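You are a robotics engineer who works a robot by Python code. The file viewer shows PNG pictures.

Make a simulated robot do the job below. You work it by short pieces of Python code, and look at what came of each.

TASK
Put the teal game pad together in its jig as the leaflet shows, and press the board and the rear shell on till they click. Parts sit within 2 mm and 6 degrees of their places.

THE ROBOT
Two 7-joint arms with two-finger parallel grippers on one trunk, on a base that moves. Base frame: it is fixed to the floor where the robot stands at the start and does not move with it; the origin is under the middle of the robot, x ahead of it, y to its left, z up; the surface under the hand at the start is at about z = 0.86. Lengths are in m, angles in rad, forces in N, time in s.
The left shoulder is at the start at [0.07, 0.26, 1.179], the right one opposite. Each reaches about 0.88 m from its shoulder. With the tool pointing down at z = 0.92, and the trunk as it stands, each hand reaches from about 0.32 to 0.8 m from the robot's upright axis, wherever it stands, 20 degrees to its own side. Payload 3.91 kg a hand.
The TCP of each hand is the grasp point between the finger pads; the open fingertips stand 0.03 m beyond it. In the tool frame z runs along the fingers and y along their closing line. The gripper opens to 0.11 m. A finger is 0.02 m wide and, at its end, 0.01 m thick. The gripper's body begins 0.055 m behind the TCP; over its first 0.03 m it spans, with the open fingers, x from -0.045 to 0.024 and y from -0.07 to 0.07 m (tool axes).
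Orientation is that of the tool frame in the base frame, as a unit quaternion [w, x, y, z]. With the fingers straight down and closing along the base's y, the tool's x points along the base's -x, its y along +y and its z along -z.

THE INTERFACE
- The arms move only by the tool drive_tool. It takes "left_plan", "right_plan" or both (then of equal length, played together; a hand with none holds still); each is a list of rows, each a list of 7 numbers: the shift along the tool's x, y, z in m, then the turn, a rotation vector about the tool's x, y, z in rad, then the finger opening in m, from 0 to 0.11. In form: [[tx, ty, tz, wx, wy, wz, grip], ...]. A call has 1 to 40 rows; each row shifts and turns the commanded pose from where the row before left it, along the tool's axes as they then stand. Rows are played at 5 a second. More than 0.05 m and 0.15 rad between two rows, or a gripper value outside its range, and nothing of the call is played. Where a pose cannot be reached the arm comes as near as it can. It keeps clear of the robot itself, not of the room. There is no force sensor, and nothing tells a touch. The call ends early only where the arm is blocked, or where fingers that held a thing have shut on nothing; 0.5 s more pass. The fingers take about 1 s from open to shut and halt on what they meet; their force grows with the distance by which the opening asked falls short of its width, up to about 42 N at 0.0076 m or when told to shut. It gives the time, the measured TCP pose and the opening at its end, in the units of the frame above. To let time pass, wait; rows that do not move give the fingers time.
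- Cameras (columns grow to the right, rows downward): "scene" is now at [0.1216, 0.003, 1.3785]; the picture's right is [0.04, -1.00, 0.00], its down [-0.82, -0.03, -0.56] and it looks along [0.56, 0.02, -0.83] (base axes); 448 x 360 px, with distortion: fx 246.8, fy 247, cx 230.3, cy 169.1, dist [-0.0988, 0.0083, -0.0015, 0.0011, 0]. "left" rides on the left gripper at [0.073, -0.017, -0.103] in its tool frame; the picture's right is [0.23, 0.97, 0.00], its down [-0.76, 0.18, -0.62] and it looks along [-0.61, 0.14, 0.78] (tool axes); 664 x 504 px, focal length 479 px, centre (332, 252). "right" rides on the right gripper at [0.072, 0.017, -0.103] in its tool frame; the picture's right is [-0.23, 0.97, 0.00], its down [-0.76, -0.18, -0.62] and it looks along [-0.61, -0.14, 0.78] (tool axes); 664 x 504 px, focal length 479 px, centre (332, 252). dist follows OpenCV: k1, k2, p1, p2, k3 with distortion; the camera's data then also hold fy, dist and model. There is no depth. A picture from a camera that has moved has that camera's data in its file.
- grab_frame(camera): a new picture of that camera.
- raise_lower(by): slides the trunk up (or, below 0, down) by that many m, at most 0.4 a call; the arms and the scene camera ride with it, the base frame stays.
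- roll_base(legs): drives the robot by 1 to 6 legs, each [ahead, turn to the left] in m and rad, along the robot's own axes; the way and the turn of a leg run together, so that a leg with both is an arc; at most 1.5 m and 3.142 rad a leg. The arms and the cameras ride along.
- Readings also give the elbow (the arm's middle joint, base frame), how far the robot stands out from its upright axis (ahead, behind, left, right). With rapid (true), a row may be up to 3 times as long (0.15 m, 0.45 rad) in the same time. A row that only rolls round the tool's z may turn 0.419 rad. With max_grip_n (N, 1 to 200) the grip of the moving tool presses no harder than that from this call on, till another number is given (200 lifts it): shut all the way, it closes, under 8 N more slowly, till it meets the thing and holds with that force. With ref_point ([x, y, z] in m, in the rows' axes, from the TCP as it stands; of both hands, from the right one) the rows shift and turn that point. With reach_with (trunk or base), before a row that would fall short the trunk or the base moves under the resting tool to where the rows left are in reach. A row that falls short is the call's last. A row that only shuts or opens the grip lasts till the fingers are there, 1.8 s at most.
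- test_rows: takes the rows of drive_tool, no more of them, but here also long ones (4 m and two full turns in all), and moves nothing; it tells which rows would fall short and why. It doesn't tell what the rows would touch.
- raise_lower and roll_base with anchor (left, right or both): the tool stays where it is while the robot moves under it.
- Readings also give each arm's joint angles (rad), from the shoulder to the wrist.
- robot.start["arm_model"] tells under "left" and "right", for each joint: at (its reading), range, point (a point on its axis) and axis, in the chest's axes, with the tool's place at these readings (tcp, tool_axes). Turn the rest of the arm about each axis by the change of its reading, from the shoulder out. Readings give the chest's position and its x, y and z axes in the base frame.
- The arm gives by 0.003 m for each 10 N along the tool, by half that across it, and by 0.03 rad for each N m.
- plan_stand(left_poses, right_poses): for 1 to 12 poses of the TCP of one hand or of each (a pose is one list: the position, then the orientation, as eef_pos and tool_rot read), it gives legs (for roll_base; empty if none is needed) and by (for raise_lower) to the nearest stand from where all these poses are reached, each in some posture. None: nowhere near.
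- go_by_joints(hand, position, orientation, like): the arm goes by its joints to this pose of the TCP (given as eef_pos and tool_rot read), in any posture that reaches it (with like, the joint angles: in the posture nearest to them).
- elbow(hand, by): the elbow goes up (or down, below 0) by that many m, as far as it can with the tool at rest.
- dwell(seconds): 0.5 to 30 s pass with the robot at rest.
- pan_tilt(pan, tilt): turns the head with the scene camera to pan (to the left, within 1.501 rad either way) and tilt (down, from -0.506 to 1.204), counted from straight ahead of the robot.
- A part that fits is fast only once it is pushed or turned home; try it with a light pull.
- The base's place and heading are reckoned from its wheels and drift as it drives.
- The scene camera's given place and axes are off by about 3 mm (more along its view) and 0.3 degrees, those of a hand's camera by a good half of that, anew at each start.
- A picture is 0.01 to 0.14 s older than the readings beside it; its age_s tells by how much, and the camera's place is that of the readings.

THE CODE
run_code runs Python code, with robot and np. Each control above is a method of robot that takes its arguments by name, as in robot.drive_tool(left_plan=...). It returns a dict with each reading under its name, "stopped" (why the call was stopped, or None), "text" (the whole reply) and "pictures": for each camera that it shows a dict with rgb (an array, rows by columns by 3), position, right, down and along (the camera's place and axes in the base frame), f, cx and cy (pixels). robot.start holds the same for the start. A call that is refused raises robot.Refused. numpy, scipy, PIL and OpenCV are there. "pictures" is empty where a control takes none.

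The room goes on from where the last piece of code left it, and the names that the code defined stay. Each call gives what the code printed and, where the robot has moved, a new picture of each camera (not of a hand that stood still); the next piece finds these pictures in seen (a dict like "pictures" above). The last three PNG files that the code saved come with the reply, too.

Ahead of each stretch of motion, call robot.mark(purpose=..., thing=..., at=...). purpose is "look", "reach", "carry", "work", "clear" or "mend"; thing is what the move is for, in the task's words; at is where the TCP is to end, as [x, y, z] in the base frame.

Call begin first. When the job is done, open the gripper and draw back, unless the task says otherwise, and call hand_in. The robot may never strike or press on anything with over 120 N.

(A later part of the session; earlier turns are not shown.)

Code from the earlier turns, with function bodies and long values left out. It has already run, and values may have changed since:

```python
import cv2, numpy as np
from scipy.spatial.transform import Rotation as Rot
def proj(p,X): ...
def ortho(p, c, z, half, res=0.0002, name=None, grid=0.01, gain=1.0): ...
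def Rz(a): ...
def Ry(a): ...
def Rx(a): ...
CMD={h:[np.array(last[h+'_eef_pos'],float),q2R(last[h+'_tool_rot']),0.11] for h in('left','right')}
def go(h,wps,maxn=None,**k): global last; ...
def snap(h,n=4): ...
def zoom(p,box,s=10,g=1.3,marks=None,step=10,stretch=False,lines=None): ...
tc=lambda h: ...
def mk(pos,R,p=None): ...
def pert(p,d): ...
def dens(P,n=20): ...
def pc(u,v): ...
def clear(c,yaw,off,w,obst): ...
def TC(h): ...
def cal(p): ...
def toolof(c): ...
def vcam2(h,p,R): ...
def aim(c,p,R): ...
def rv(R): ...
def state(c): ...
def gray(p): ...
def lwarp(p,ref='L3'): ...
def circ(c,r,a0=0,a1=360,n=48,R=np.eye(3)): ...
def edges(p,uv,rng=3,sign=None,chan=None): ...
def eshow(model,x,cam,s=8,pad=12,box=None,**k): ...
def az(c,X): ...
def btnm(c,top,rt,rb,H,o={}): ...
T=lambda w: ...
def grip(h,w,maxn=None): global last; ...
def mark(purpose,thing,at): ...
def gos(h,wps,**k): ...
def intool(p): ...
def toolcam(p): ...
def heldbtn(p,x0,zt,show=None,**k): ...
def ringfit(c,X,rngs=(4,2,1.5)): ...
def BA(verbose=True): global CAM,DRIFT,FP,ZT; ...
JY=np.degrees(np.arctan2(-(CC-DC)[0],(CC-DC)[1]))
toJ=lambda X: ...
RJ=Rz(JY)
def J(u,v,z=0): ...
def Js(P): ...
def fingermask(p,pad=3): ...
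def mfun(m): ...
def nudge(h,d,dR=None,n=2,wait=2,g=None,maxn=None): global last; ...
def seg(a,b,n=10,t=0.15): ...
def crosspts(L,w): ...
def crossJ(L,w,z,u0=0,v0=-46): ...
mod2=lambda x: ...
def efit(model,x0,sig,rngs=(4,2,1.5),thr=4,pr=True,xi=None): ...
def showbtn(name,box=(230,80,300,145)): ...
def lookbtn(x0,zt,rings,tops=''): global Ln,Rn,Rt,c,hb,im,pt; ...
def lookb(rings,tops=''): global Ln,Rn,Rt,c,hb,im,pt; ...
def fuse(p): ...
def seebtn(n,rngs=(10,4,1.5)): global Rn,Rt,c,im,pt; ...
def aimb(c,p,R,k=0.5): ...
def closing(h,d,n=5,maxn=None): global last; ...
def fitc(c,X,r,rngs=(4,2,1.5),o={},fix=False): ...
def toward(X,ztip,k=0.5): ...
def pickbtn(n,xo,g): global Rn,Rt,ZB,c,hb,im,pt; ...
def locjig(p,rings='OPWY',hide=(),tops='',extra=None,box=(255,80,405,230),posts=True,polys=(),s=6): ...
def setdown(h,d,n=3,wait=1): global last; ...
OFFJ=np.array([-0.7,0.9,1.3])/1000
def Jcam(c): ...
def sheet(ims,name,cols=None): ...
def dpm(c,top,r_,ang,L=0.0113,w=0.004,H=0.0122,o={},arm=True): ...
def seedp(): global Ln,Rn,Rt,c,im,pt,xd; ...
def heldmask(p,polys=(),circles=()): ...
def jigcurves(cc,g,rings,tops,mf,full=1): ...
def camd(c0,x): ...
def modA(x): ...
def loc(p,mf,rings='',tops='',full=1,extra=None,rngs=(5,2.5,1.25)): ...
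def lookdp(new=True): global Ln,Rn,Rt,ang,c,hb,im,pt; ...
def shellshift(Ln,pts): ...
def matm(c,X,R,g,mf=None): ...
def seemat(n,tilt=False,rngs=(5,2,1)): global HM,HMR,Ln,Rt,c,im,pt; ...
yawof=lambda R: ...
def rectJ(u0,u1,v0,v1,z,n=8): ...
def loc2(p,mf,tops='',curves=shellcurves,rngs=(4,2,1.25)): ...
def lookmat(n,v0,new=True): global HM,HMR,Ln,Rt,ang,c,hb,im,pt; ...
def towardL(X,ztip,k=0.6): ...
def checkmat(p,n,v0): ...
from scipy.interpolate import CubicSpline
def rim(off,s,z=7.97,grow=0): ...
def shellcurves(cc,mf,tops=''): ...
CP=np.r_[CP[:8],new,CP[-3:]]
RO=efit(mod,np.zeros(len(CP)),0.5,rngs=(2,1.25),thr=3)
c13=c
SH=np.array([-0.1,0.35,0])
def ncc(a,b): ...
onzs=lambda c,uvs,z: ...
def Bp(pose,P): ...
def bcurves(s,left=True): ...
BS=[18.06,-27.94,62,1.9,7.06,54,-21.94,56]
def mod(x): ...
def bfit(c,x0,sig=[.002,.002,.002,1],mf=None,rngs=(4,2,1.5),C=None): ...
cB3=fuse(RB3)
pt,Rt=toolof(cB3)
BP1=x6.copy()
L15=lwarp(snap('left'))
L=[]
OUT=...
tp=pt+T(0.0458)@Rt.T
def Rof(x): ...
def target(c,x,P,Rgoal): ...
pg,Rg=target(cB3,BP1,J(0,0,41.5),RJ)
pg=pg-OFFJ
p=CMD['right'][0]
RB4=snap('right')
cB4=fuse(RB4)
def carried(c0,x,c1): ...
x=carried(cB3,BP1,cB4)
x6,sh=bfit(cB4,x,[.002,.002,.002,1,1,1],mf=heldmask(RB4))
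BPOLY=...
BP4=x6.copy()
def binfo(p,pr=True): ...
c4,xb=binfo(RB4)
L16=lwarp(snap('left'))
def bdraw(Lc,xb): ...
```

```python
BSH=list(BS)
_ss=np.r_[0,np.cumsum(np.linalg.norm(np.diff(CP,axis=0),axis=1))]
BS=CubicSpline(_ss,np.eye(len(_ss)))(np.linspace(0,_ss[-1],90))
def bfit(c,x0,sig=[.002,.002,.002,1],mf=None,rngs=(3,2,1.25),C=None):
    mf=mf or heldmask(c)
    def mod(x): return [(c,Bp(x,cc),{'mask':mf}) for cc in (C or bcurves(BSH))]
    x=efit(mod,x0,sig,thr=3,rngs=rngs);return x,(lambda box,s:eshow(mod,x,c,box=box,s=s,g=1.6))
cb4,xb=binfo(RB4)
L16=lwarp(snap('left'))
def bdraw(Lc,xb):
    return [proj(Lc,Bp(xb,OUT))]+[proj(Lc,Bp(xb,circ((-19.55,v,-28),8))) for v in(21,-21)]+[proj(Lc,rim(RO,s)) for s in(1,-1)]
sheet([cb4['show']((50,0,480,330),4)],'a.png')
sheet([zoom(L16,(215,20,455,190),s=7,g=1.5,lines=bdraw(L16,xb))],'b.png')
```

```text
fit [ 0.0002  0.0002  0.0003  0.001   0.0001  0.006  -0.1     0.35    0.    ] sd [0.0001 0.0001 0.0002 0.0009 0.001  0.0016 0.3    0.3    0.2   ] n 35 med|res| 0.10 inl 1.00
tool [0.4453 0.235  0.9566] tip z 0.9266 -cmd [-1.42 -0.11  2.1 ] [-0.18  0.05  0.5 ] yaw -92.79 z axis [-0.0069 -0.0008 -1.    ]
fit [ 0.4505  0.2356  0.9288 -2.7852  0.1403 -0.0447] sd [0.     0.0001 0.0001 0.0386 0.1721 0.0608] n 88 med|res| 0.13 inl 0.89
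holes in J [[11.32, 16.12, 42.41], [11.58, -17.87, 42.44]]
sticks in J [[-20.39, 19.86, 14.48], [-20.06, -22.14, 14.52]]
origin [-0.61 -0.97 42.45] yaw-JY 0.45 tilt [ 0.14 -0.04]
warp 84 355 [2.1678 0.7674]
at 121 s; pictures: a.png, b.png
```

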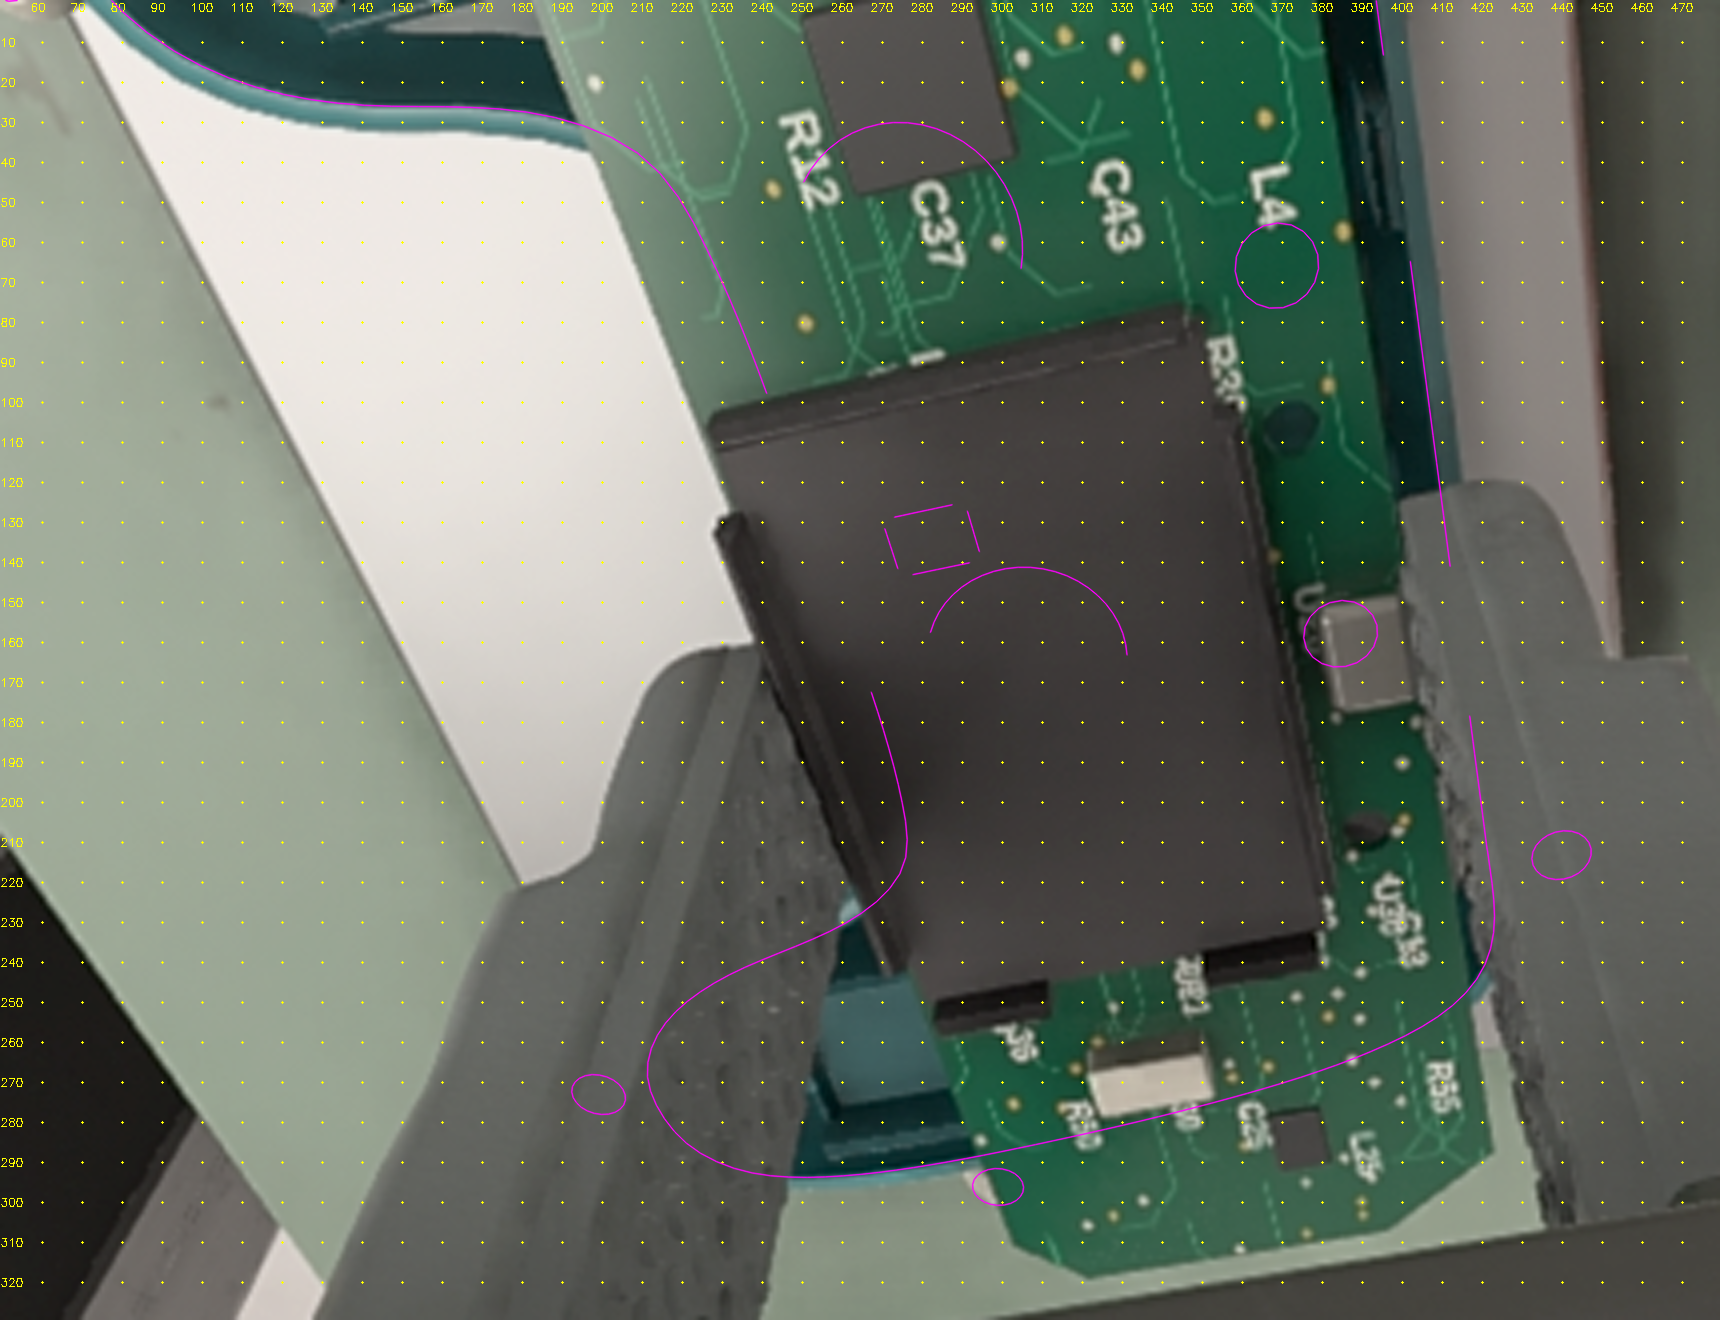

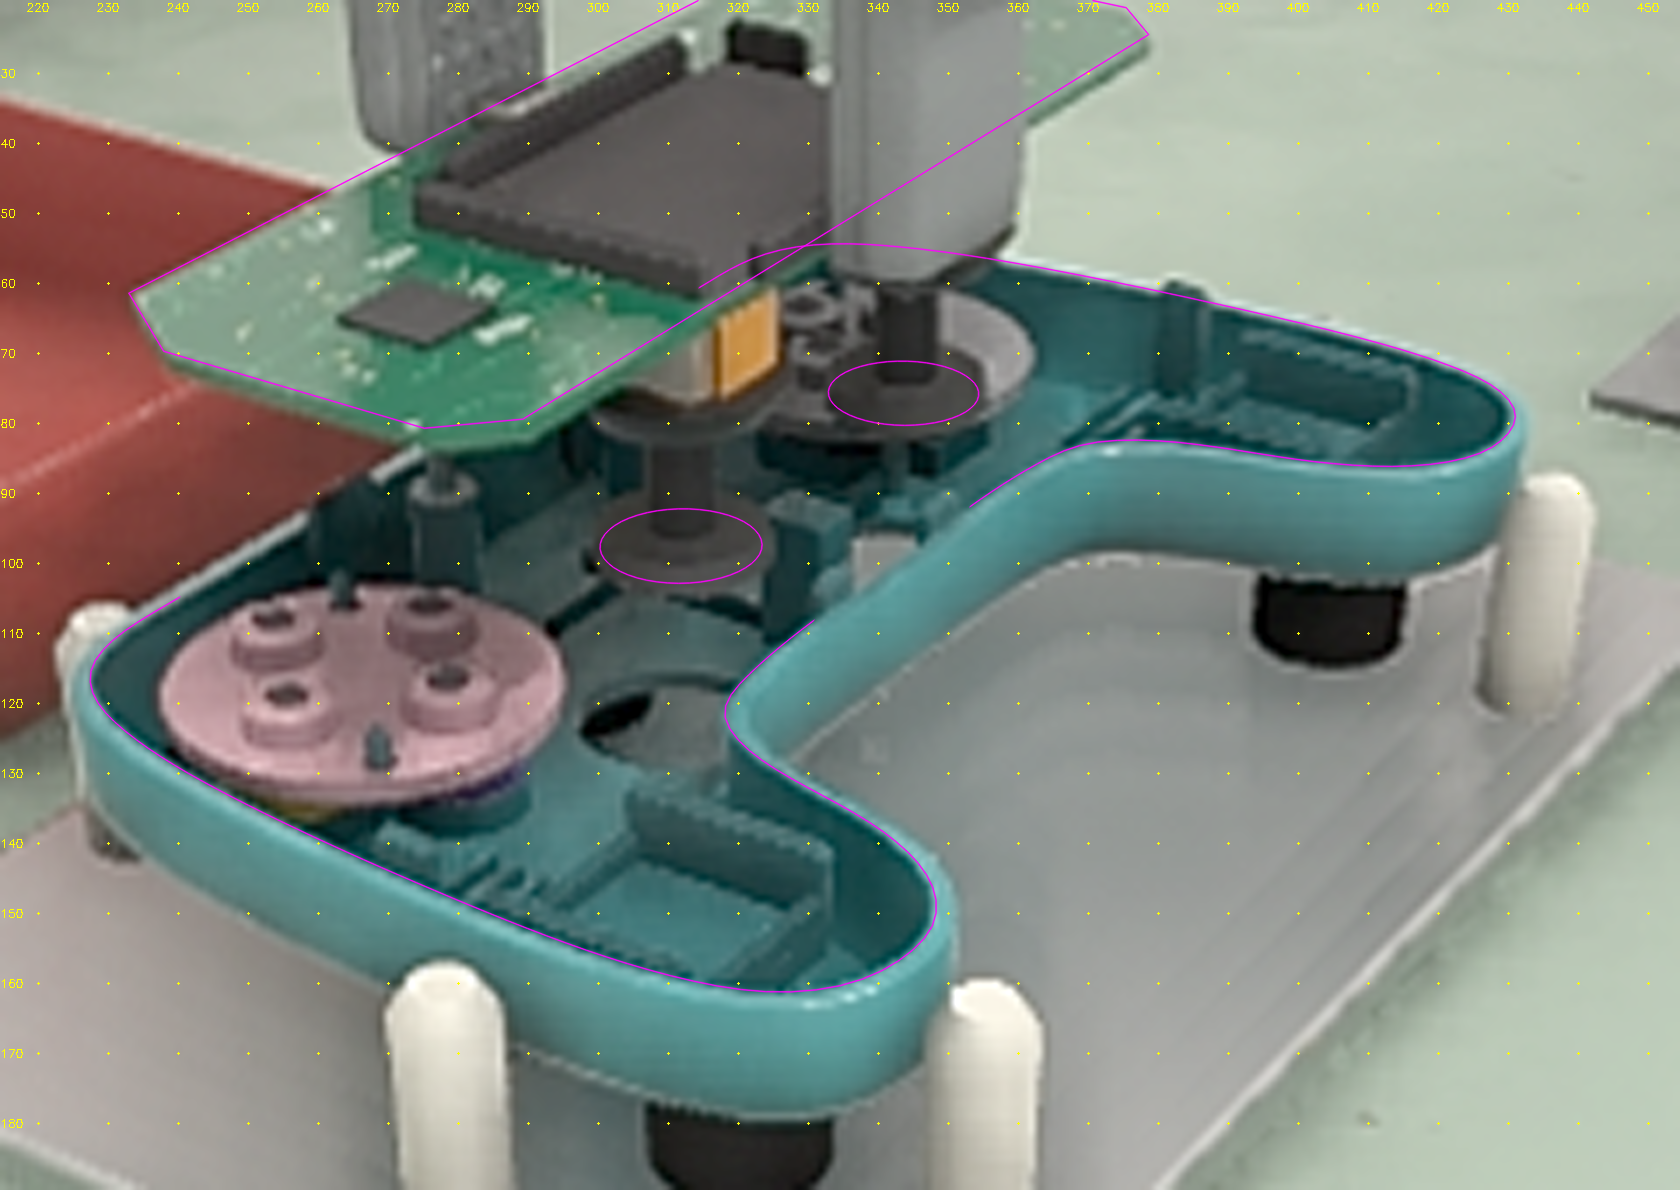

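```python
p,R,g=CMD['right']
d=RJ@np.array([0.6,0.9,-15.5])/1000
go('right',[(p+d,Rz(-0.25)@R,None,0.007)])
RB5=snap('right');cb5,xb=binfo(RB5)
print('prior',toJ(carried(cB4,BP4,fuse(RB5))[:3]),carried(cB4,BP4,fuse(RB5))[3]-JY)
L17=lwarp(snap('left'))
sheet([cb5['show']((20,0,480,330),4)],'a.png')
sheet([zoom(L17,(215,20,455,190),s=7,g=1.5,lines=bdraw(L17,xb))],'b.png')
```

```text
right t 122.3 pos [0.447  0.2367 0.9394] err mm [-0.4  0.7  0.4] rot err deg [-0.21 -0.1   0.46] w 0.0458 q [1.555, -0.066, -2.0, 1.396, -1.143, 0.061, -1.124] chest z 1.3181 stopped None
fit [-0.0005  0.0012  0.     -0.0013 -0.     -0.0011 -0.6023 -1.0582  0.2999] sd [0.0001 0.0001 0.0001 0.0009 0.001  0.0017 0.1076 0.1272 0.1005] n 64 med|res| 0.16 inl 0.91
tool [0.4464 0.2374 0.9401] tip z 0.9101 -cmd [-0.97  1.46  1.11] [-0.32 -0.04  0.4 ] yaw -93.14 z axis [-0.0053 -0.0032 -1.    ]
fit [ 0.4516  0.2381  0.9127 -3.1562  0.0627  0.0027] sd [0.     0.0001 0.0001 0.0327 0.1786 0.066 ] n 86 med|res| 0.11 inl 0.87
holes in J [[12.43, 18.61, 26.33], [12.48, -15.39, 26.33]]
sticks in J [[-19.21, 22.57, -1.64], [-19.16, -19.43, -1.64]]
origin [ 0.4   1.59 26.34] yaw-JY 0.08 tilt [0.06 0.  ]
prior [ 0.9567  0.2927 25.9451] 0.1606616651353523
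warp 60 355 [2.2148 0.6621]
at 122 s; pictures: scene, right, a.png, b.png
```

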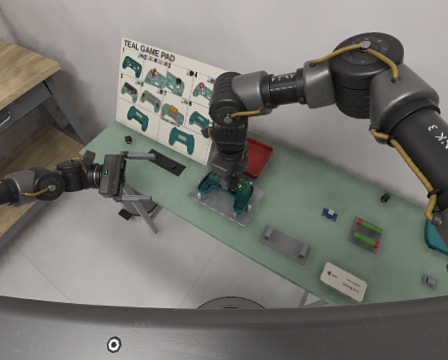

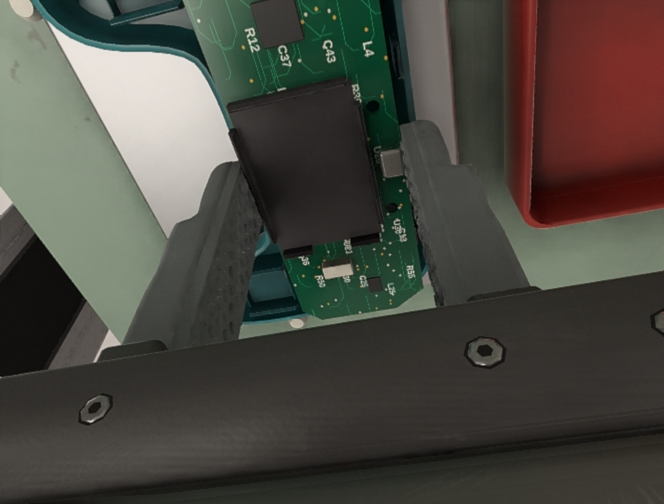

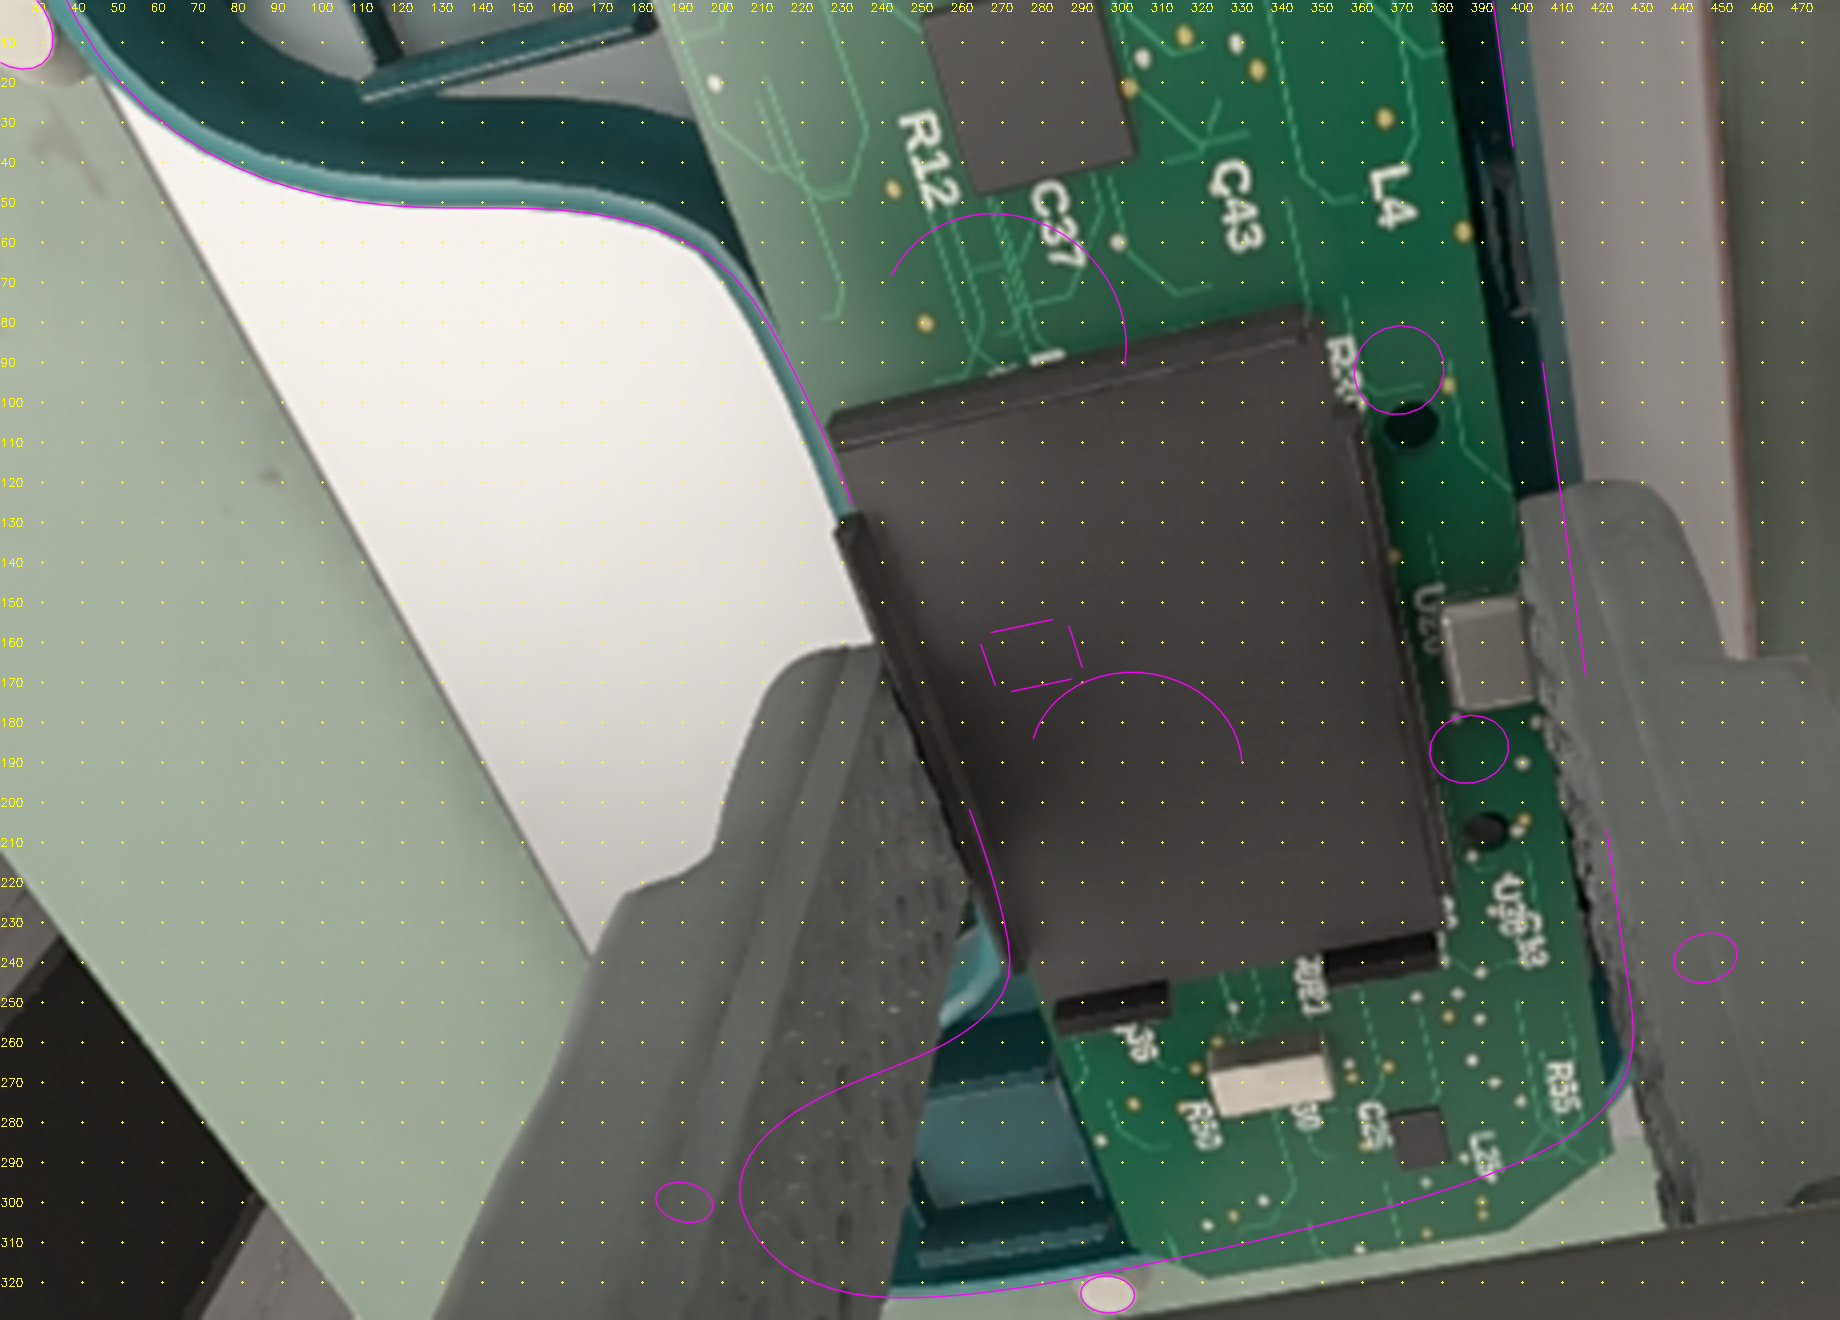

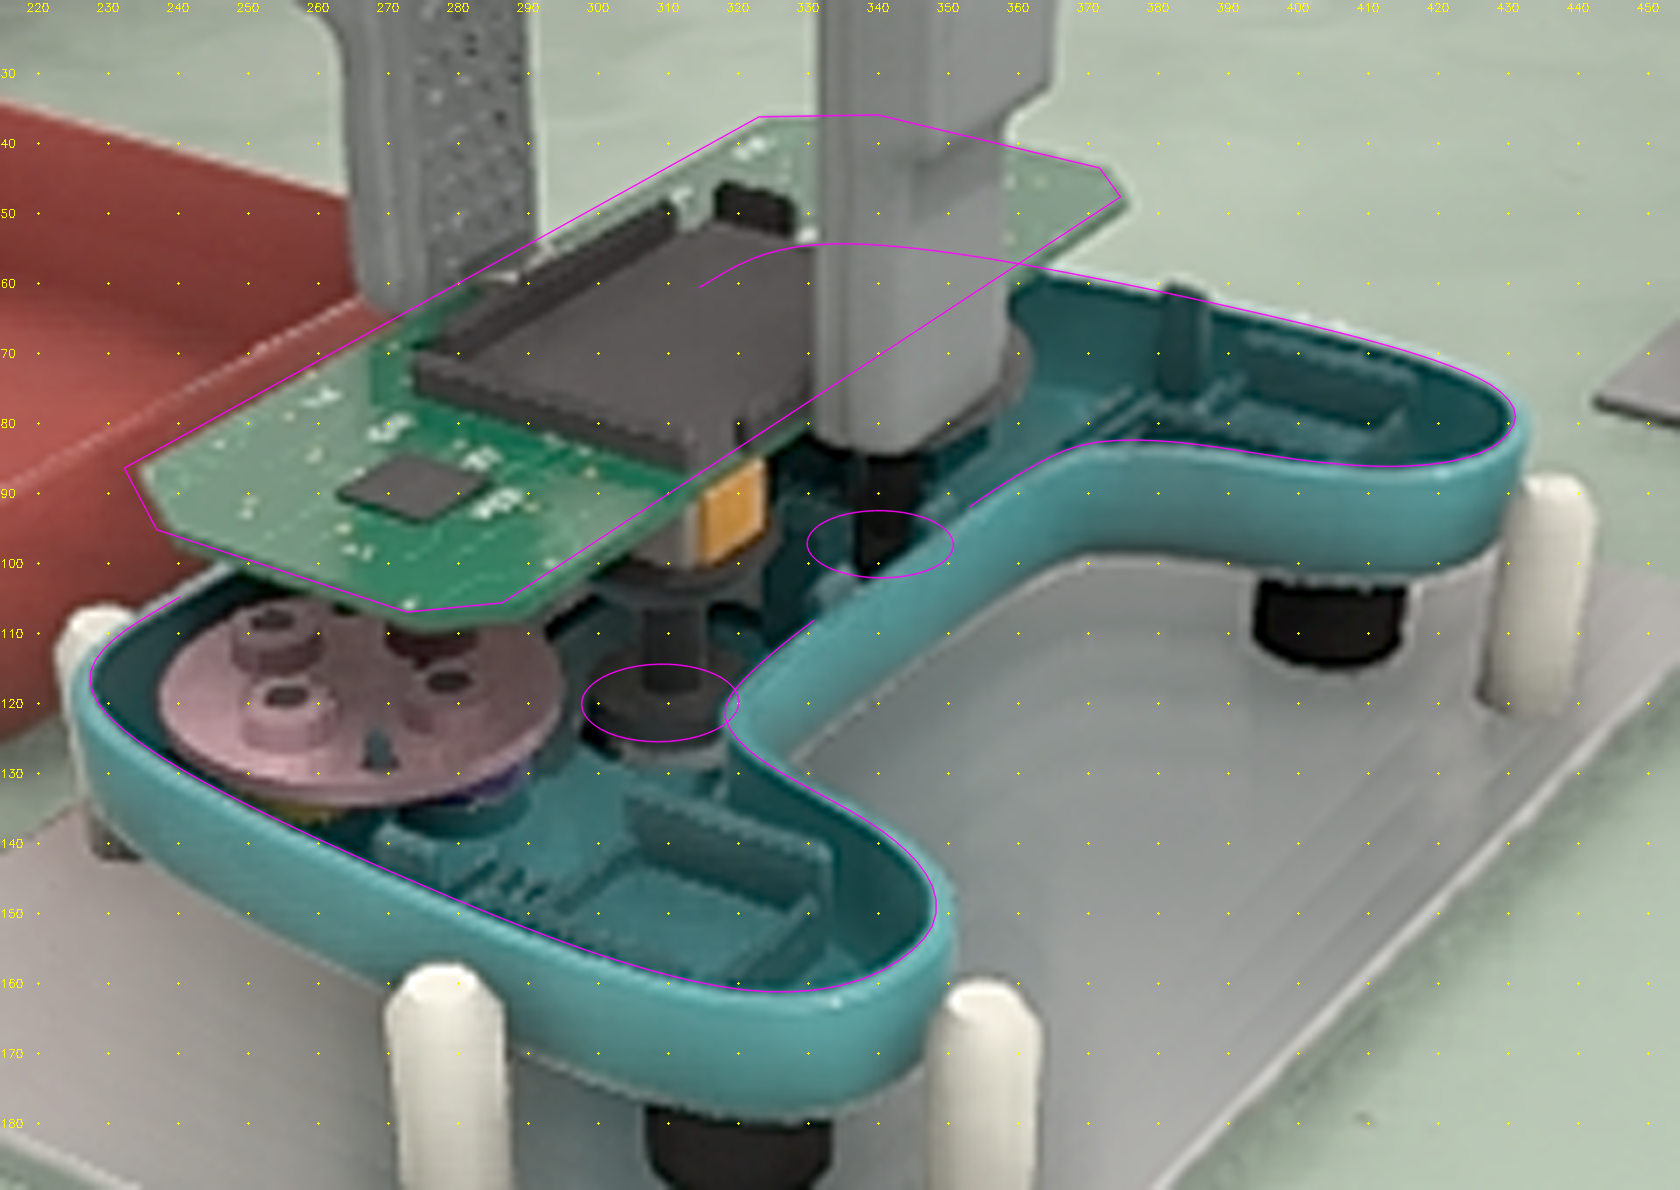

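```python
def binfo(p,rngs=(2,1.5,1.25)):
    c=loc2(p,heldmask(p,[BPOLY]),rngs=rngs);xb,sh=bfit(c,carried(cB4,BP4,c),[.0005,.0005,.001,.5,.5,.5],mf=heldmask(p))
    print('holes in J',np.array([toJ(q) for q in Bp(xb,[(12.06,17,0),(12.06,-17,0)])]).round(2).tolist())
    print('sticks in J',np.array([toJ(q) for q in Bp(xb,[(-19.55,21,-28),(-19.55,-21,-28)])]).round(2).tolist())
    print('origin',toJ(xb[:3]).round(2),'yaw-JY %.2f'%(xb[3]-JY),'tilt',xb[4:].round(2))
    pt,Rt=toolof(c);print('tip in board',((pt+Rt@[0,0,FP[2]]-xb[:3])@Rof(xb)*1000).round(2))
    return c,xb
cb5,xb=binfo(RB5)
sheet([cb5['show']((20,0,480,330),4)],'a.png')
sheet([zoom(L17,(215,20,455,190),s=7,g=1.5,lines=bdraw(L17,xb))],'b.png')
```

```text
fit [-0.0005 -0.0004  0.0004  0.002   0.0001  0.0045 -0.4805  0.3208 -0.147 ] sd [0.     0.0001 0.0001 0.0008 0.001  0.0013 0.0875 0.096  0.0726] n 72 med|res| 0.10 inl 1.00
tool [0.4465 0.2358 0.9405] tip z 0.9105 -cmd [-0.94 -0.22  1.47] [-0.13 -0.03  0.72] yaw -92.82 z axis [-0.0054  0.     -1.    ]
fit [ 0.4517  0.2365  0.913  -2.8334  0.0811  0.1863] sd [0.     0.0001 0.0001 0.0329 0.1786 0.066 ] n 86 med|res| 0.11 inl 0.87
holes in J [[12.44, 17.11, 26.74], [12.68, -16.88, 26.63]]
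sticks in J [[-19.24, 20.99, -1.21], [-18.94, -21.01, -1.34]]
origin [ 0.5   0.03 26.7 ] yaw-JY 0.40 tilt [0.08 0.19]
tip in board [-5.3  -1.04 -2.81]
at 122 s; pictures: a.png, b.png
```

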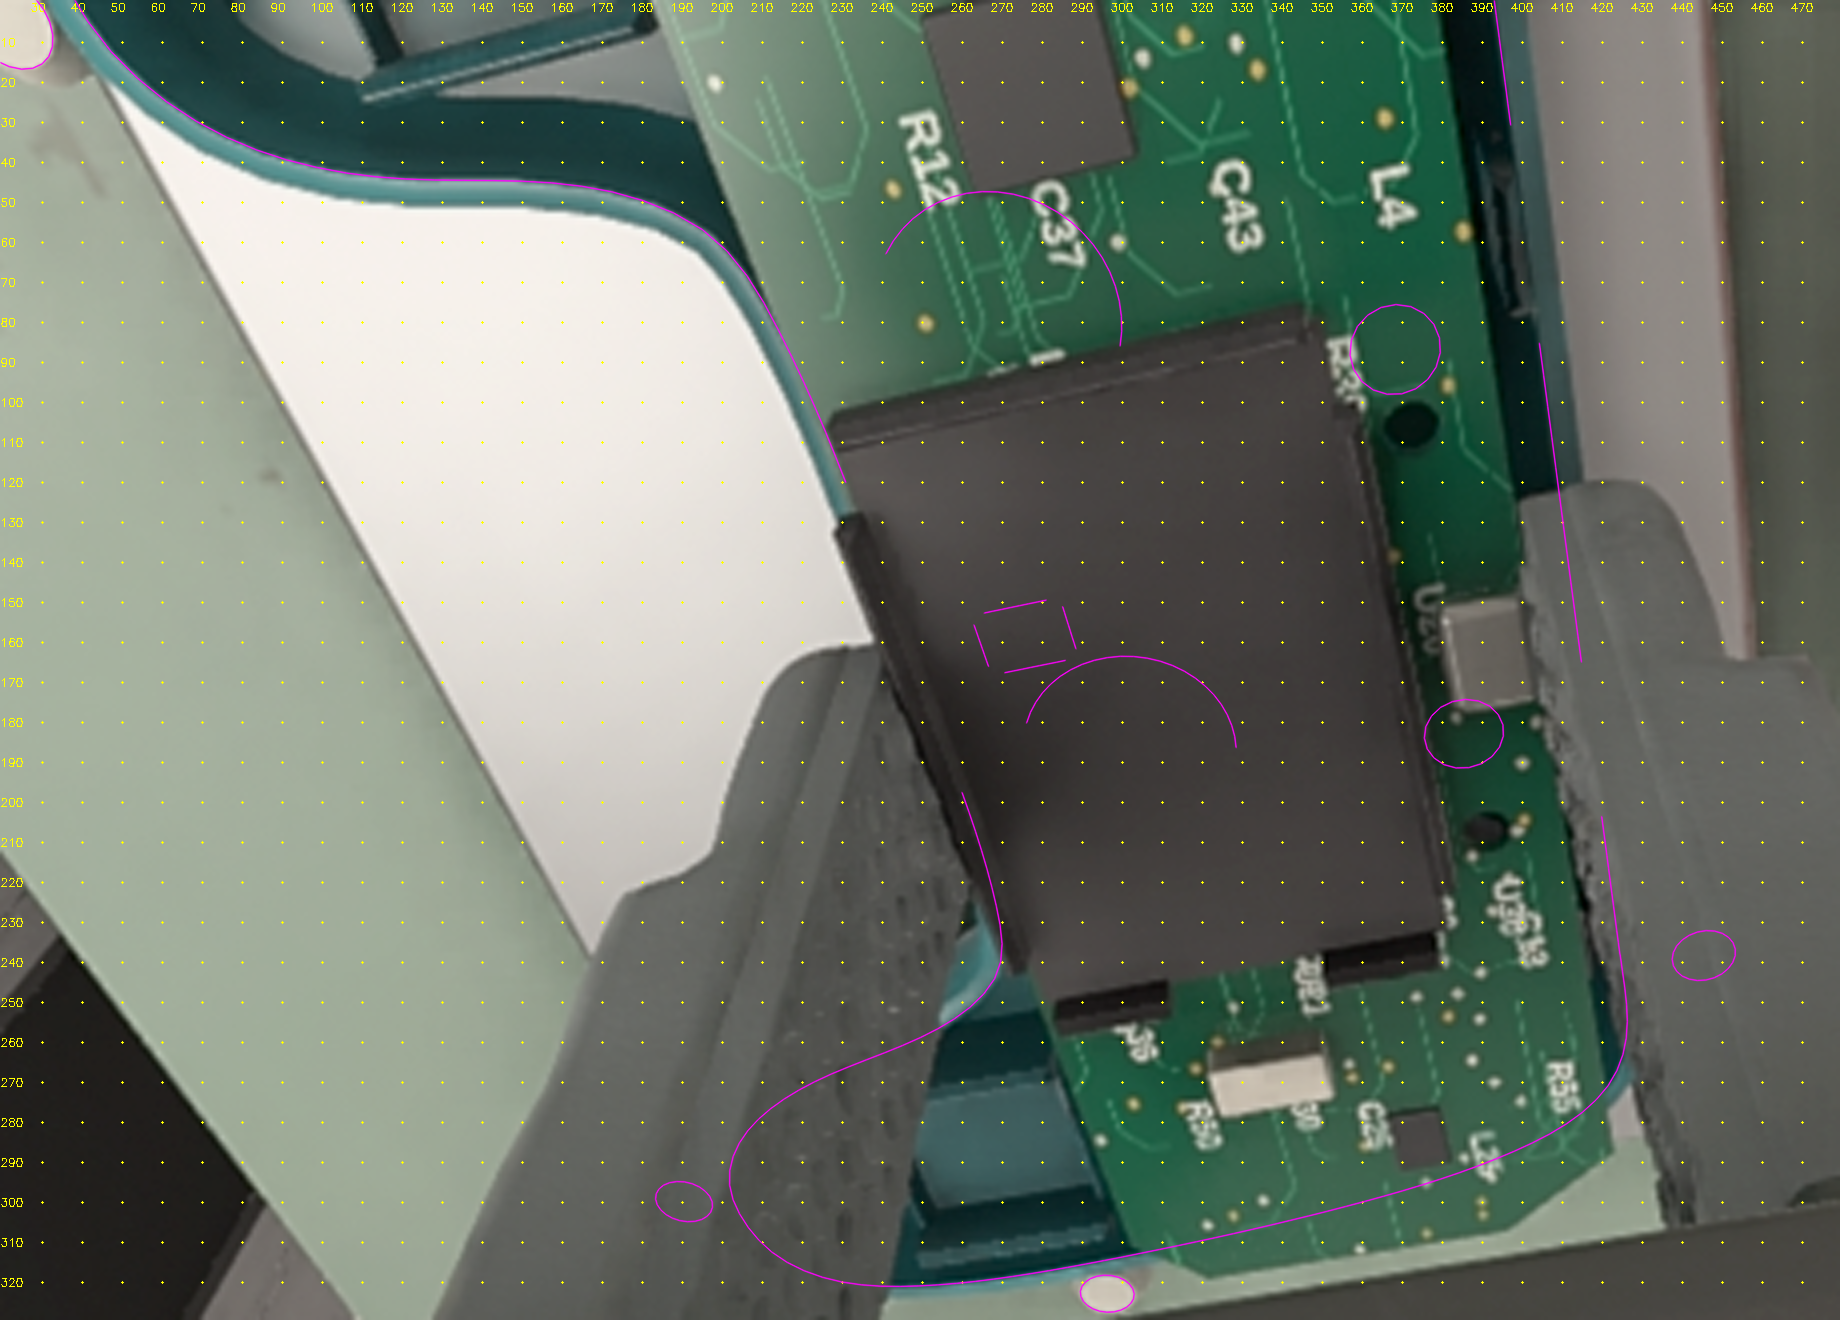

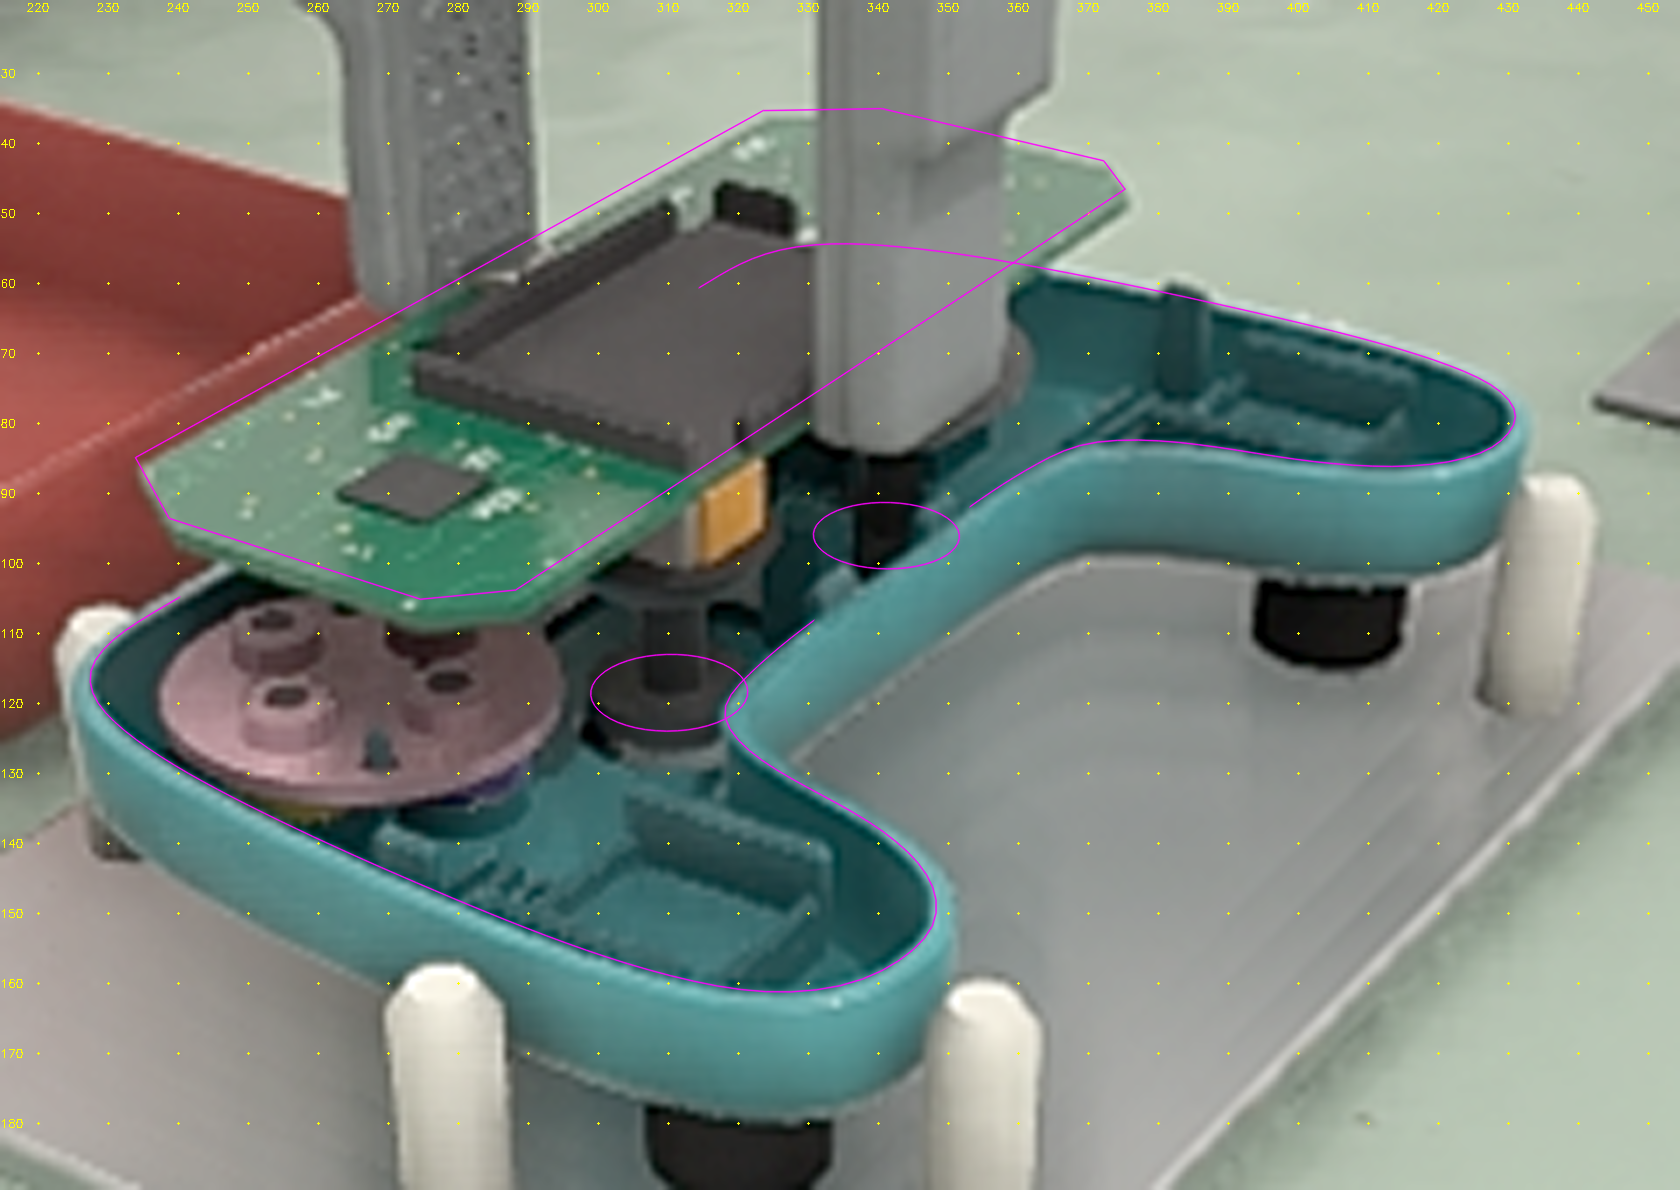

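```python
nudge('right',RJ@np.array([-0.3,0.0,-8.5])/1000,dR=Rz(-0.2),n=2,wait=1)
RB6=snap('right');cb6,xb=binfo(RB6)
print('prior',toJ(carried(cB4,BP4,fuse(RB6))[:3]),carried(cB4,BP4,fuse(RB6))[3]-JY)
L18=lwarp(snap('left'))
def holes(c):
    return [zoom(c,(355,88,391,124),s=16,g=2.0,marks=proj(c,Js([(12.06,17,15.3)]))),zoom(c,(373,189,409,225),s=16,g=2.0,marks=proj(c,Js([(12.06,-17,15.3)])))]
sheet([cb6['show']((0,0,480,340),3)],'a.png')
sheet([zoom(L18,(215,20,455,190),s=5,g=1.5,lines=bdraw(L18,xb)),np.hstack(holes(cb6))],'b.png',1)
```

```text
right t 123.2 pos [0.4461 0.2362 0.9327] err mm [-1.   0.2  2.2] rot err deg [-0.13 -0.02  0.09] w 0.0458 q [1.541, -0.07, -2.005, 1.384, -1.136, 0.054, -1.124] chest z 1.3181 stopped None
fit [ 0.0007 -0.0009  0.      0.0006  0.0003  0.0049 -0.3106  0.4829  0.0142] sd [0.     0.0001 0.0001 0.001  0.001  0.001  0.1483 0.1885 0.1321] n 61 med|res| 0.12 inl 0.98
tool [0.4463 0.2361 0.9335] tip z 0.9035 -cmd [-0.86  0.09  3.01] [-0.16 -0.03  0.41] yaw -93.34 z axis [-0.0054 -0.0004 -1.    ]
fit [ 0.4515  0.2368  0.9061 -3.3301  0.117   0.0806] sd [0.     0.0001 0.0001 0.0349 0.1988 0.075 ] n 85 med|res| 0.12 inl 0.89
holes in J [[12.38, 17.27, 19.79], [12.32, -16.73, 19.74]]
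sticks in J [[-19.28, 21.36, -8.14], [-19.36, -20.64, -8.2]]
origin [ 0.29  0.29 19.79] yaw-JY -0.10 tilt [0.12 0.08]
tip in board [-5.3  -1.04 -2.86]
prior [-0.4832  1.0028 19.327 ] -0.3804821808740617
warp 77 355 [2.1804 0.413 ]
at 123 s; pictures: scene, right, a.png, b.png
```

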